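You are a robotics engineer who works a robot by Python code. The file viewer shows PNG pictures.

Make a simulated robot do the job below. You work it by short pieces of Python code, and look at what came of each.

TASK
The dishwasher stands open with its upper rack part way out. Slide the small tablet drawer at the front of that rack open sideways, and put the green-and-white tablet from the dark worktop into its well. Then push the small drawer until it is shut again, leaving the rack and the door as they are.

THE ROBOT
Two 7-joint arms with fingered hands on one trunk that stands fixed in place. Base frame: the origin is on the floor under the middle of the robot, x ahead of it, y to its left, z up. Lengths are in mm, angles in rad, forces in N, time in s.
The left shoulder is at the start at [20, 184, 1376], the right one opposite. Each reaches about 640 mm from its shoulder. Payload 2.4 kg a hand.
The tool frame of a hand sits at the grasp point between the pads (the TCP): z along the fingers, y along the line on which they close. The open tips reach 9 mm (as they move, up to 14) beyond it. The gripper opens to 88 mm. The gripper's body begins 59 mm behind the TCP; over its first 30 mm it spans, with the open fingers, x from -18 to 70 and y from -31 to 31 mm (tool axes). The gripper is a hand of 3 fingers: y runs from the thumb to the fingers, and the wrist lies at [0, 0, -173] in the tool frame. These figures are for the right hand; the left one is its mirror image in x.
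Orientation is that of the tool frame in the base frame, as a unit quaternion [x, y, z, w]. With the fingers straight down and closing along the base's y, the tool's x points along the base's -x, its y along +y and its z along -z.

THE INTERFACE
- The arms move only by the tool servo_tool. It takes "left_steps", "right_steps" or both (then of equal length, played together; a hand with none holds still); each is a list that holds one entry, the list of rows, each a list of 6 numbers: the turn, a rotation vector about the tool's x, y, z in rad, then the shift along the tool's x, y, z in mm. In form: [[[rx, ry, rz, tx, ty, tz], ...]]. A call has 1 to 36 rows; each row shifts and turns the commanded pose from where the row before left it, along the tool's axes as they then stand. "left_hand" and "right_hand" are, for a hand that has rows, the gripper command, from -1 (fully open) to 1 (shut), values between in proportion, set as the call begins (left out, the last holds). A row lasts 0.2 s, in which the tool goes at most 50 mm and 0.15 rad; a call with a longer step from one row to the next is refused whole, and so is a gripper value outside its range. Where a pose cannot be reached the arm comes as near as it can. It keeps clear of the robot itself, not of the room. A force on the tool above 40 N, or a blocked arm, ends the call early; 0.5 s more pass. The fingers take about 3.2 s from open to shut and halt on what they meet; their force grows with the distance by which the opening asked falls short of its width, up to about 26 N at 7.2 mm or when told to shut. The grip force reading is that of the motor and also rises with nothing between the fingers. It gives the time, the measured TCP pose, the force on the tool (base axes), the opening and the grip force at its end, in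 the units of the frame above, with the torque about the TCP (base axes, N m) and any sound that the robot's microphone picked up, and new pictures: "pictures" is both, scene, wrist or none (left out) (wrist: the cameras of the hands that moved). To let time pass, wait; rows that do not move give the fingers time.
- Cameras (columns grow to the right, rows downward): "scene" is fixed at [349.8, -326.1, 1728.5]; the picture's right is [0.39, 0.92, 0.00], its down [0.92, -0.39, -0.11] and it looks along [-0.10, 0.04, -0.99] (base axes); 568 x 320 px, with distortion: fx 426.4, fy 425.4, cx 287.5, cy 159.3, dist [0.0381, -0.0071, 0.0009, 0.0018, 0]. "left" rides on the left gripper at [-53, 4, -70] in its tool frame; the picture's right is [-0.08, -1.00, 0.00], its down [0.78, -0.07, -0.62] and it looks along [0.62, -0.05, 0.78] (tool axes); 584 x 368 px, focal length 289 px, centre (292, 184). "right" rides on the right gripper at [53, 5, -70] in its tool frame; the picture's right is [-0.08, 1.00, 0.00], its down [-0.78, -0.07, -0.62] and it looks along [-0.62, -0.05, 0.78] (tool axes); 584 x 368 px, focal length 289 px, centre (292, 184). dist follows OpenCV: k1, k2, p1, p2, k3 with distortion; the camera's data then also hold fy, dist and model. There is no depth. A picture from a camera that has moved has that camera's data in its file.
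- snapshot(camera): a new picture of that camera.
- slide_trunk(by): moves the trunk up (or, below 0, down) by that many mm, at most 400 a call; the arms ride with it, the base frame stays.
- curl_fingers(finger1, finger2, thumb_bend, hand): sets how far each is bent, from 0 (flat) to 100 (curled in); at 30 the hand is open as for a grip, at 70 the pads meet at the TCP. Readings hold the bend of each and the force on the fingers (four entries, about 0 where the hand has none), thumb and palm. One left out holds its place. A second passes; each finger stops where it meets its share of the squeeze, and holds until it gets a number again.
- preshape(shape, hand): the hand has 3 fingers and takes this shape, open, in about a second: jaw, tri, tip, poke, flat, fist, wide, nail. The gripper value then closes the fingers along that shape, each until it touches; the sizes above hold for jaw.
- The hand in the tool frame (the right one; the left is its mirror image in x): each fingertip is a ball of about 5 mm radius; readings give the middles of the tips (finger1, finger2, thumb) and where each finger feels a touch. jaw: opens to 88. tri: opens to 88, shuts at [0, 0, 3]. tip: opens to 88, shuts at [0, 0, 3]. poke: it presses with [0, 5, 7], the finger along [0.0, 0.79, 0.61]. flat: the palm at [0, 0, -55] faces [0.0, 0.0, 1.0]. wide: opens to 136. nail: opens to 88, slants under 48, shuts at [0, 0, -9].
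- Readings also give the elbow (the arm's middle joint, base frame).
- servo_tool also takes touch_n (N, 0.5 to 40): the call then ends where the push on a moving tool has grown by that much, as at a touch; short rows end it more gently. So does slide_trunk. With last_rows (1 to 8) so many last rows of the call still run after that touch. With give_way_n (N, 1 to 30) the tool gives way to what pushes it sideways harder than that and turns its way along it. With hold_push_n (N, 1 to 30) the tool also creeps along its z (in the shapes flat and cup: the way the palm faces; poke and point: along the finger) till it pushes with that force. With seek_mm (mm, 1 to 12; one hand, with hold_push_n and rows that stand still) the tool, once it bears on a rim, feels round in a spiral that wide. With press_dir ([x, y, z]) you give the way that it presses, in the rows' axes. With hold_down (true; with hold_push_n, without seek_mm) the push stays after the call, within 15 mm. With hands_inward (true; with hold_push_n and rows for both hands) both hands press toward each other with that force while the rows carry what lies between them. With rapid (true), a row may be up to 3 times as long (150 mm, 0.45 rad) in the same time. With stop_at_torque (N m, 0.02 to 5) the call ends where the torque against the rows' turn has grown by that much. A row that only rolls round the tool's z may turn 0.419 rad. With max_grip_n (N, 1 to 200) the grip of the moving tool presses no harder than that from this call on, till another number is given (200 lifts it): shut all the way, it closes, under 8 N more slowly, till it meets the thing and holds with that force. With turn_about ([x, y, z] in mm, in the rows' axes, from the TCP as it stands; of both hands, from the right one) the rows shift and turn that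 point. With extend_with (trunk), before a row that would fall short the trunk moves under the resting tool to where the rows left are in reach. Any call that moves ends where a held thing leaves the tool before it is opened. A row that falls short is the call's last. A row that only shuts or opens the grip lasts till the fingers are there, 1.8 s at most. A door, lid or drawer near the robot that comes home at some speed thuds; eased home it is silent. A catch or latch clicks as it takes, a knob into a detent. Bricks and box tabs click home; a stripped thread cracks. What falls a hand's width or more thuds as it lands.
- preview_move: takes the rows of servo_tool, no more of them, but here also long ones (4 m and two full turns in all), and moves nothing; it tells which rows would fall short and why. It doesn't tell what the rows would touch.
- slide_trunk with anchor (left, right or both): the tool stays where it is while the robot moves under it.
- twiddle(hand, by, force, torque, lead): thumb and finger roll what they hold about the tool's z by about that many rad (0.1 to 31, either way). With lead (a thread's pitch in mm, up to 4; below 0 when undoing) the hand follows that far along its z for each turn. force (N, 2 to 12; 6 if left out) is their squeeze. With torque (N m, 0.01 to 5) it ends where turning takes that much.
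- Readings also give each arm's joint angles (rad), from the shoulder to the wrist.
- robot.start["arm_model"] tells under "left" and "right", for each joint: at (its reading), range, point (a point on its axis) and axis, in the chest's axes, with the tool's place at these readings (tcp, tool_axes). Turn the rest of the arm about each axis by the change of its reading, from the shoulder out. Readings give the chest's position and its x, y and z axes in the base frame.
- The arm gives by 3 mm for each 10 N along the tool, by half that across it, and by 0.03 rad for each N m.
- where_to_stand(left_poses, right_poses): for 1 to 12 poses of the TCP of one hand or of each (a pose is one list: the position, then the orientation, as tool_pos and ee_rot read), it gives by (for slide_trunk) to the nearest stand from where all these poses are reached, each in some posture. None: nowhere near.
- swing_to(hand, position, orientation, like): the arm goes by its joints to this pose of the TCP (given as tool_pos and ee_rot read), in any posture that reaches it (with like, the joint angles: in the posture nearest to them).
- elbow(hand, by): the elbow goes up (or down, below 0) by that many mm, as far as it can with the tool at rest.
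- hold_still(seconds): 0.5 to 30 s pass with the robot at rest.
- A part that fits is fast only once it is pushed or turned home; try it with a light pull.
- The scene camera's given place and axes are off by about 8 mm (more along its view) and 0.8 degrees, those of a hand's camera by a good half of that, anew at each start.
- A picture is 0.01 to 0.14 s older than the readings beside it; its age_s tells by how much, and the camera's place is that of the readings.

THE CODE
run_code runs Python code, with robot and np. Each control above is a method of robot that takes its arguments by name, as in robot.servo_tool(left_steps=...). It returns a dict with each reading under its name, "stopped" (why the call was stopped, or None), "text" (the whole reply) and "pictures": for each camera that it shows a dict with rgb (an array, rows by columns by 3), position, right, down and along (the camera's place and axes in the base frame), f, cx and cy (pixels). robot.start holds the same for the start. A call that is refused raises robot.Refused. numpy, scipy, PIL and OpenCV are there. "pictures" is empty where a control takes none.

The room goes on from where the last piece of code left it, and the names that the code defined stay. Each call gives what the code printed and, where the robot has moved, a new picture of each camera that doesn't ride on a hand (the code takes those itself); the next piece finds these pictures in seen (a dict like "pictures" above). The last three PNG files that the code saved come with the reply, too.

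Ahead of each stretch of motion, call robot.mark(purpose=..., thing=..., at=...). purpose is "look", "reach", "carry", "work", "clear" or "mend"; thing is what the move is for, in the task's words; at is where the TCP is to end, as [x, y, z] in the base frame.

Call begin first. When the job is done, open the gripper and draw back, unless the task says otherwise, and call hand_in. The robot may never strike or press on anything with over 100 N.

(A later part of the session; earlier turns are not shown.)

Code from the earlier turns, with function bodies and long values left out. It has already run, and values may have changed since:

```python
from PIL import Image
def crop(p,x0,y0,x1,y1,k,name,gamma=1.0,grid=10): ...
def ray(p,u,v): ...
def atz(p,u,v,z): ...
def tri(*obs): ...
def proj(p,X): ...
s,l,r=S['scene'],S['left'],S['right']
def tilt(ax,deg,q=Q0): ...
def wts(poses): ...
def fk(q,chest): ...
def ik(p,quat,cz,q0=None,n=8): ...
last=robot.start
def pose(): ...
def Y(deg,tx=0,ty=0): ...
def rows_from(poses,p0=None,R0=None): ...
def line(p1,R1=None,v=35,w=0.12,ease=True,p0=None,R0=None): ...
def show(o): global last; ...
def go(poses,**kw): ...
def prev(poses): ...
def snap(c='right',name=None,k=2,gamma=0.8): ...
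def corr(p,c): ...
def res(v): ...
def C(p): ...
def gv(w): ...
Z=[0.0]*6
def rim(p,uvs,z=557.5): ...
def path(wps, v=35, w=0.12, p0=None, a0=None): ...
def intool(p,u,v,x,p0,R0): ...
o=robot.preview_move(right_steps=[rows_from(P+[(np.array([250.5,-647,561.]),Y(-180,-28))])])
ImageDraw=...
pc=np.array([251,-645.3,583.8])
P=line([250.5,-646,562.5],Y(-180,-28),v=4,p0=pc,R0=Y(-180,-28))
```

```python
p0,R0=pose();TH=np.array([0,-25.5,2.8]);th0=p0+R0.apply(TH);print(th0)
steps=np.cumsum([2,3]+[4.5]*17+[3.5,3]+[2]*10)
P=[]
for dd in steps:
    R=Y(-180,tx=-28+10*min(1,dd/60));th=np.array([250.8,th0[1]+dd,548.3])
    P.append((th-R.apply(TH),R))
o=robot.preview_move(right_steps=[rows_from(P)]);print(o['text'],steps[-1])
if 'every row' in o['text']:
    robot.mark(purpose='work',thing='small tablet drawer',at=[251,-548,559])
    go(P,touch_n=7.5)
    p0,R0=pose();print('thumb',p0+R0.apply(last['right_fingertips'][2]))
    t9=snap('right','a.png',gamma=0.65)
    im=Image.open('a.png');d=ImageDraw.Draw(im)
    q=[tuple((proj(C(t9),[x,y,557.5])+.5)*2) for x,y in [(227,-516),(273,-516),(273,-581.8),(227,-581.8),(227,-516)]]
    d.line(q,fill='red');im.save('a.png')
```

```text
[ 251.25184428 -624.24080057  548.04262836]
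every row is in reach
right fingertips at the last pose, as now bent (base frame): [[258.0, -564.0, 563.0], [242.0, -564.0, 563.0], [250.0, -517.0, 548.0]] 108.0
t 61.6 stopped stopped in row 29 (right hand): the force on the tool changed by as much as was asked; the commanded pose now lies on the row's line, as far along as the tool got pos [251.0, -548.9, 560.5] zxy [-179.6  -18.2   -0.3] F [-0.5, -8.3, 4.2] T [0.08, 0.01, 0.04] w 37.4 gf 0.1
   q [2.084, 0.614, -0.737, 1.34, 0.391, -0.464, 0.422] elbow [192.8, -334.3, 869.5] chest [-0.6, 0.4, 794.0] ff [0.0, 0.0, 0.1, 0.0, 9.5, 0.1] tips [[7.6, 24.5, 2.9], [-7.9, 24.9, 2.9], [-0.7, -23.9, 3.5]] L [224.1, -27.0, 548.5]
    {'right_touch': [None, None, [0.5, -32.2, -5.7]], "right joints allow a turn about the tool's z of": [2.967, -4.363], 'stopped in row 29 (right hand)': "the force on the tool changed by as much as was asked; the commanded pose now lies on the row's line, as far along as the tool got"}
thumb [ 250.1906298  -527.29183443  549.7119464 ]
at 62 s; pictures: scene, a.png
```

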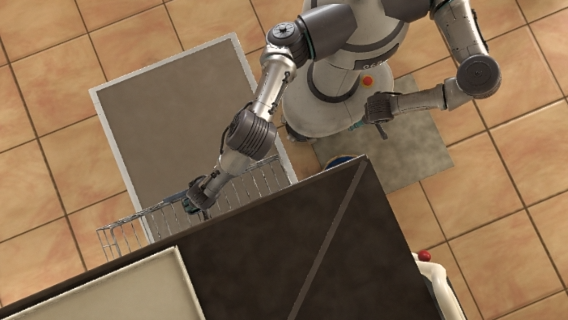

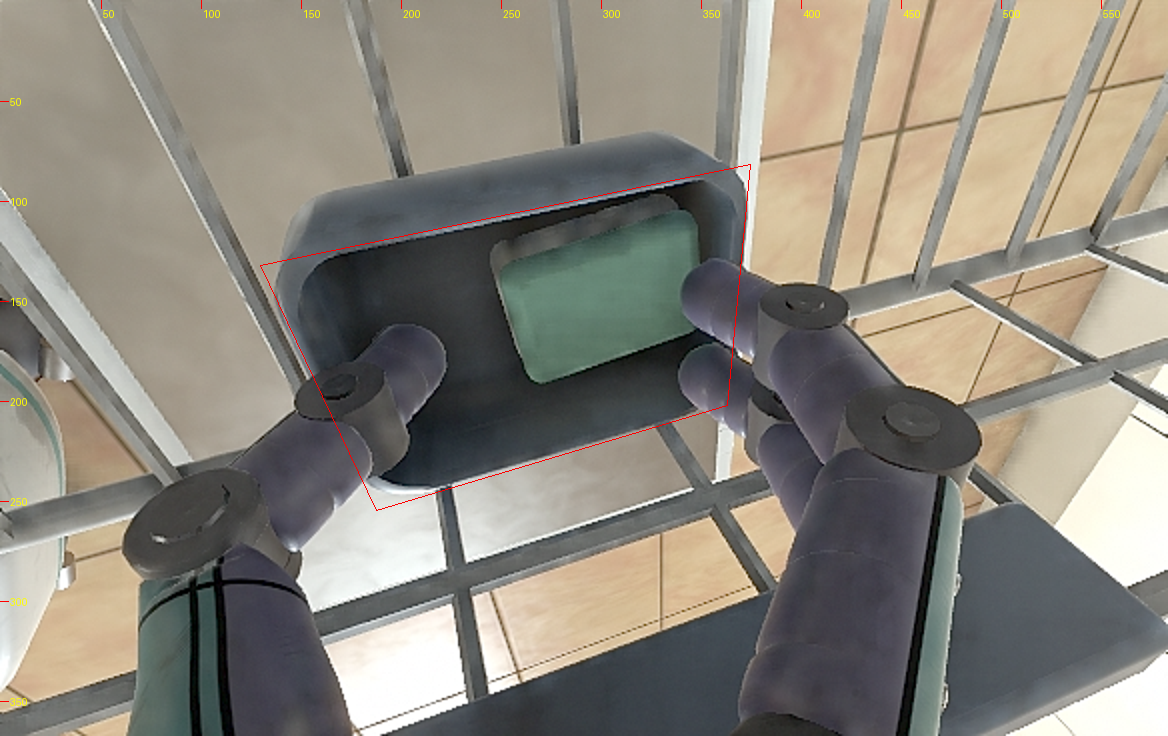

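```python
P=path([([251,-553,570],(-180,-18,0)),([250,-552,600],(-180,-13,0)),([246,-547,645],(-180,-5,0))],v=18)
robot.mark(purpose='clear',thing='small tablet drawer',at=[246,-547,645])
go(P)
t10=snap('right','a.png',gamma=0.7)
u,v=proj(C(t10),[249,-549,556]).astype(int)
crop(t10,u-100,max(v-70,0),u+100,v+80,6,'c.png',0.7)
```

```text
t 63.6 stopped None pos [246.6, -545.6, 643.4] zxy [ 1.797e+02 -4.800e+00 -1.000e-01] F [0.2, -0.2, 0.3] T [-0.02, 0.04, 0.0] w 39.5 gf 0.0
   q [2.309, 0.649, -0.883, 1.143, 0.332, -0.979, 0.4] elbow [164.8, -345.4, 902.5] chest [-0.5, 0.5, 793.9] ff [0.0, 0.0, 0.1, 0.1, 0.0, 0.0] tips [[7.6, 24.5, 2.9], [-7.9, 24.9, 2.9], [0.6, -26.3, 3.1]] L [224.1, -27.0, 548.4]
    {"right joints allow a turn about the tool's z of": [2.967, -4.014]}
at 64 s; pictures: scene, a.png, c.png
```

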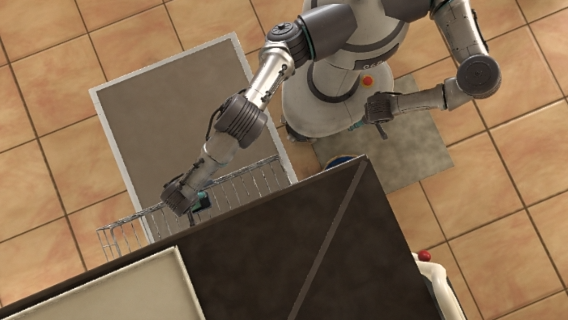

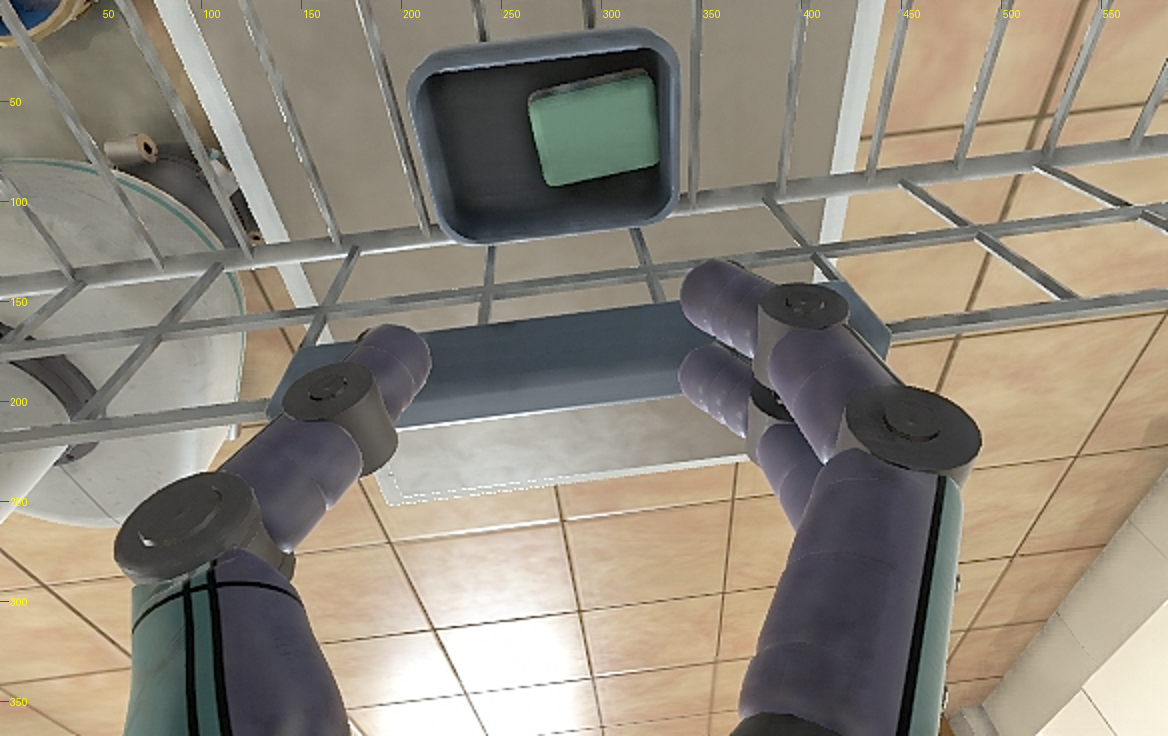

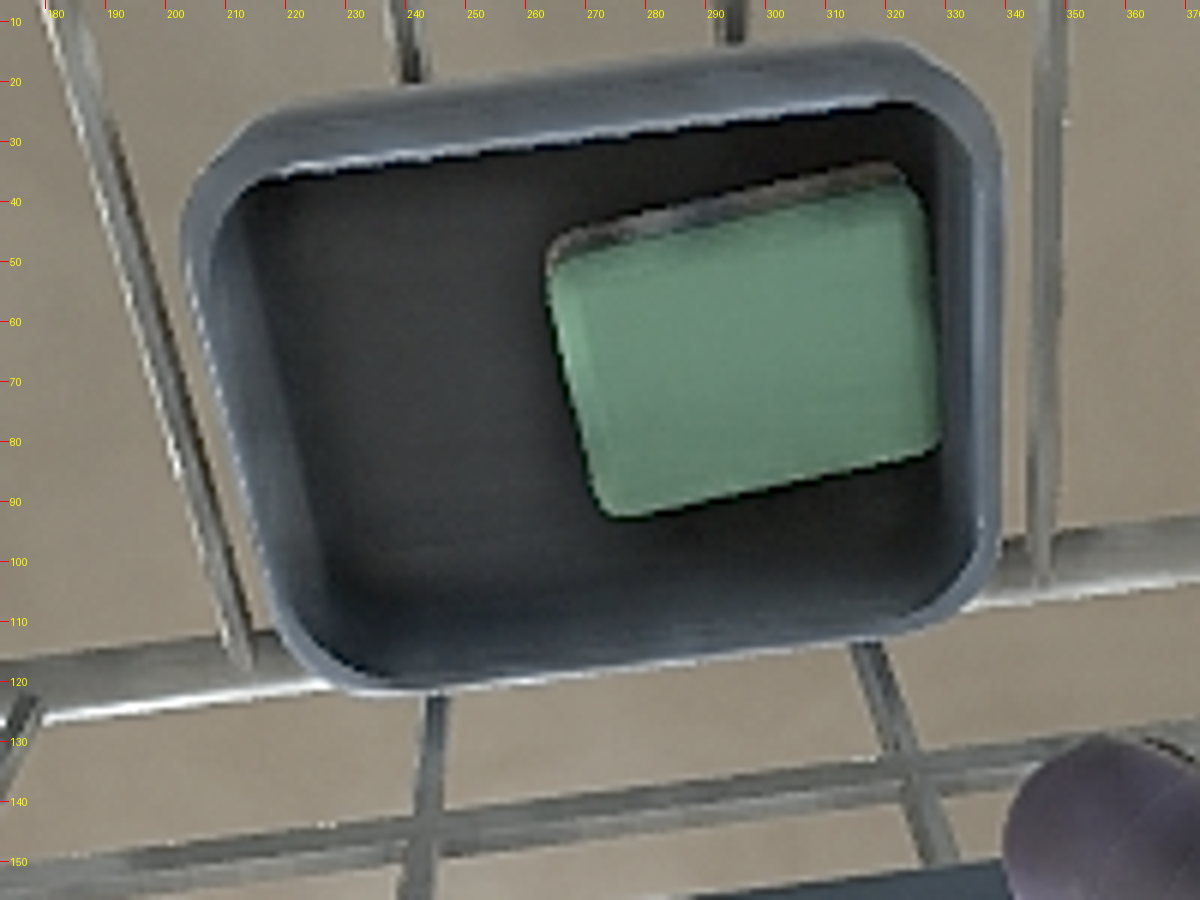

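```python
P=path([([228,-520,690],(-180,-5,0)),([180,-450,735],(-180,-5,0))],v=22)
o=robot.preview_move(right_steps=[rows_from(P)]);print(o['text'])
if 'every row' in o['text']:
    robot.mark(purpose='clear',thing='small tablet drawer',at=[180,-450,735])
    go(P,right_hand=-1)
    s_end=snap('scene')
    crop(s_end,150,165,240,225,14,'a.png',0.7)
    Image.fromarray(np.vstack([s['rgb'],s_end['rgb']])).resize((1136,1280),Image.LANCZOS).save('b.png')
```

```text
every row is in reach
right fingertips at the last pose, as now bent (base frame): [[187.0, -476.0, 734.0], [171.0, -476.0, 734.0], [179.0, -425.0, 730.0]]
t 66.2 stopped None pos [179.8, -450.1, 733.7] zxy [-179.9   -5.     0.2] F [0.0, -0.2, 0.0] T [0.0, 0.02, 0.03] w 88.1 gf 0.2
   q [2.77, 0.168, -1.11, 1.857, 0.272, -0.908, 0.321] elbow [113.9, -247.0, 1006.6] chest [-0.5, 0.6, 793.9] ff [0.1, 0.0, 0.0, 0.0, 0.0, 0.0] tips [[7.7, 49.1, 4.3], [-8.1, 49.4, 3.2], [0.2, -50.7, 2.7]] L [224.1, -27.0, 548.4]
    {"right joints allow a turn about the tool's z of": [3.316, -3.491]}
at 66 s; pictures: scene, a.png, b.png
```

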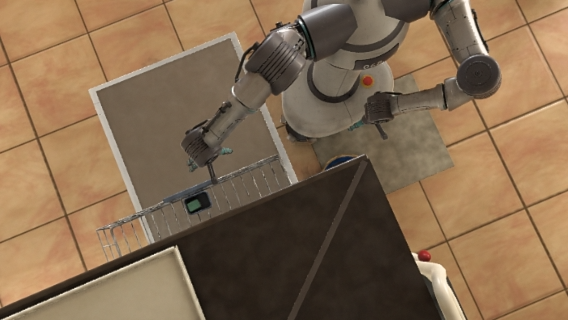

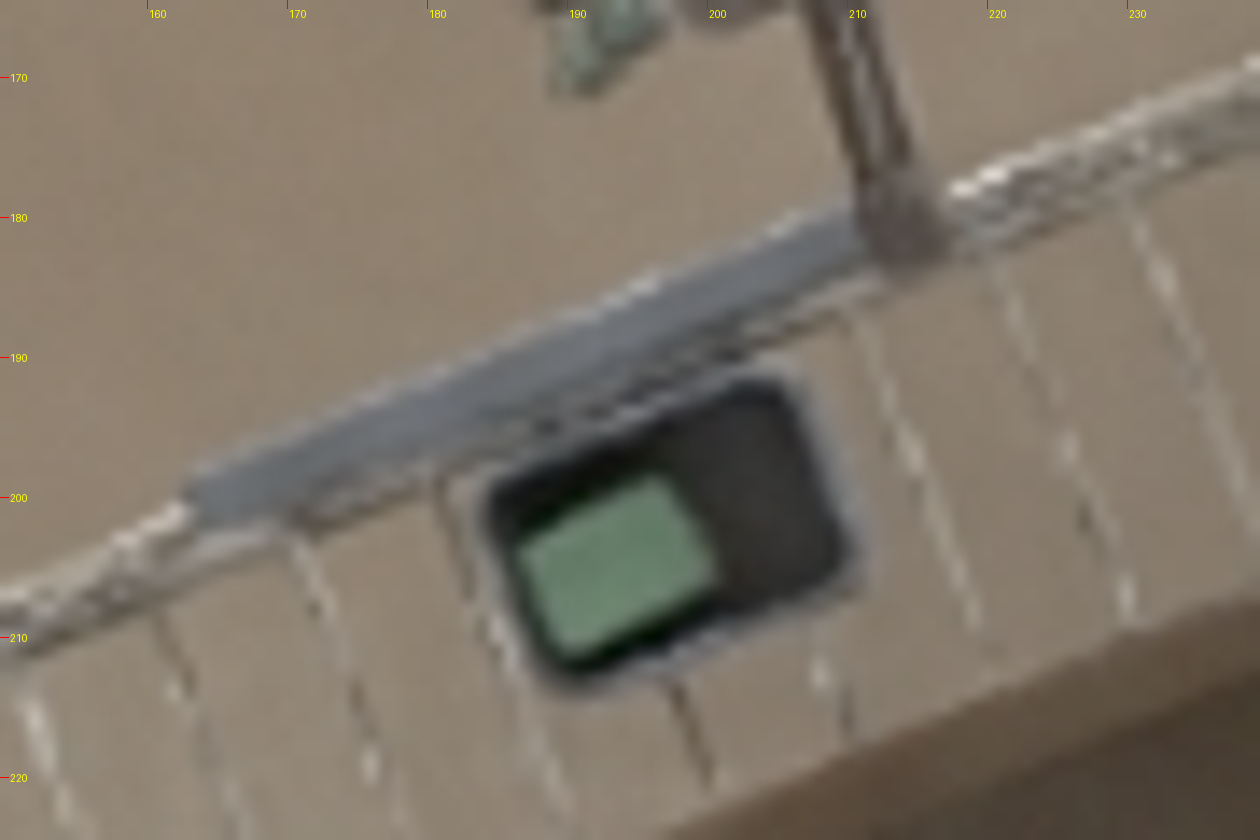

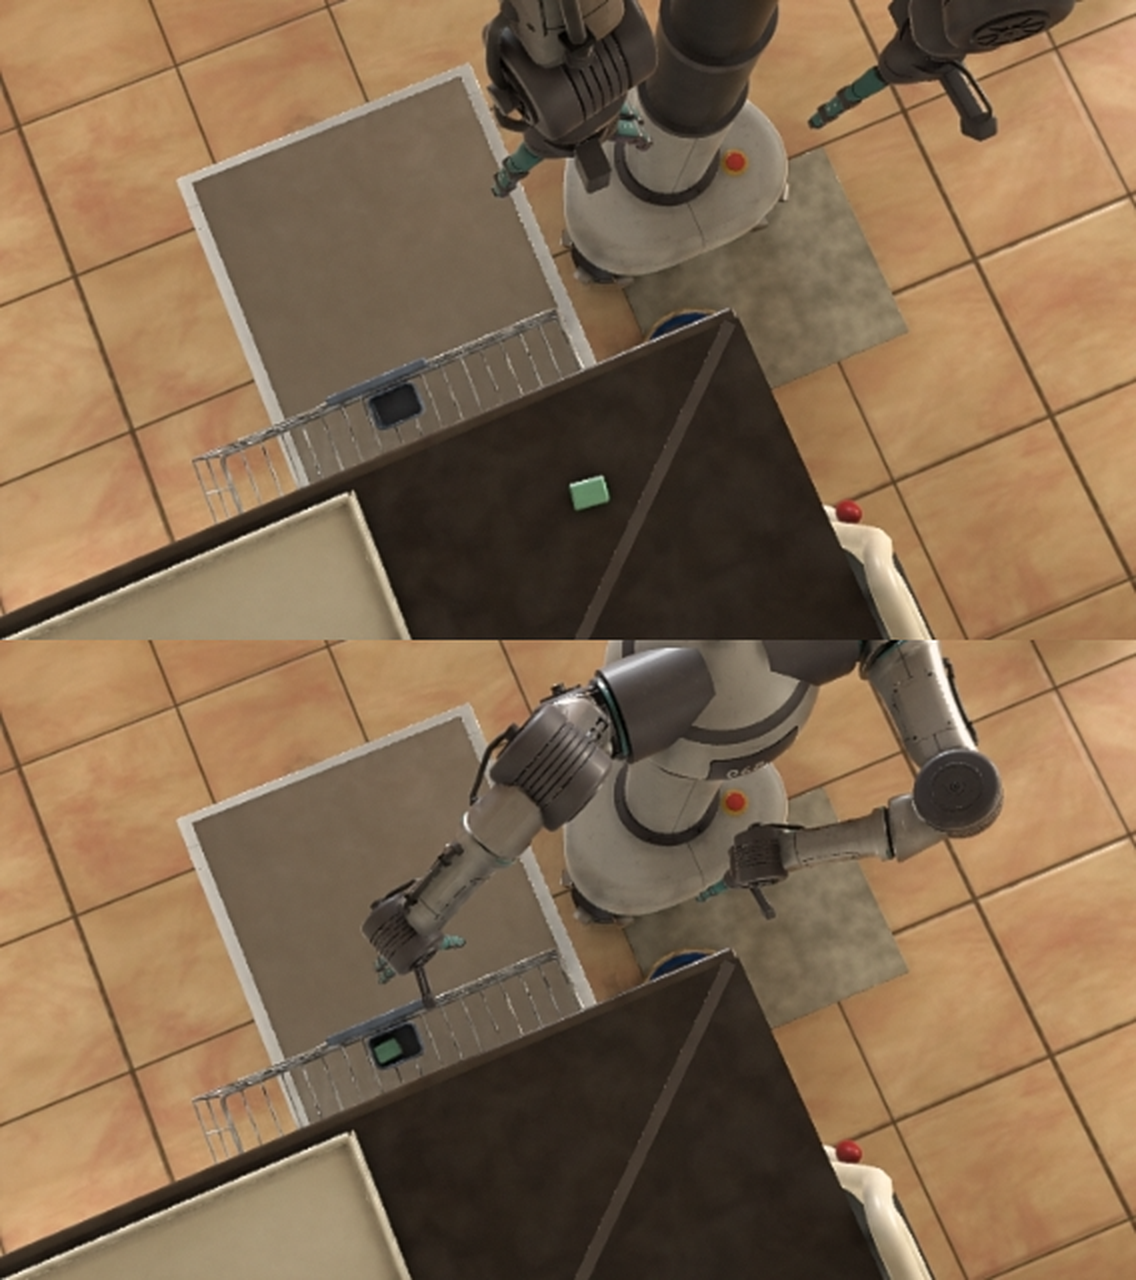

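Request:
hand_in()

```text
Handed in.
```

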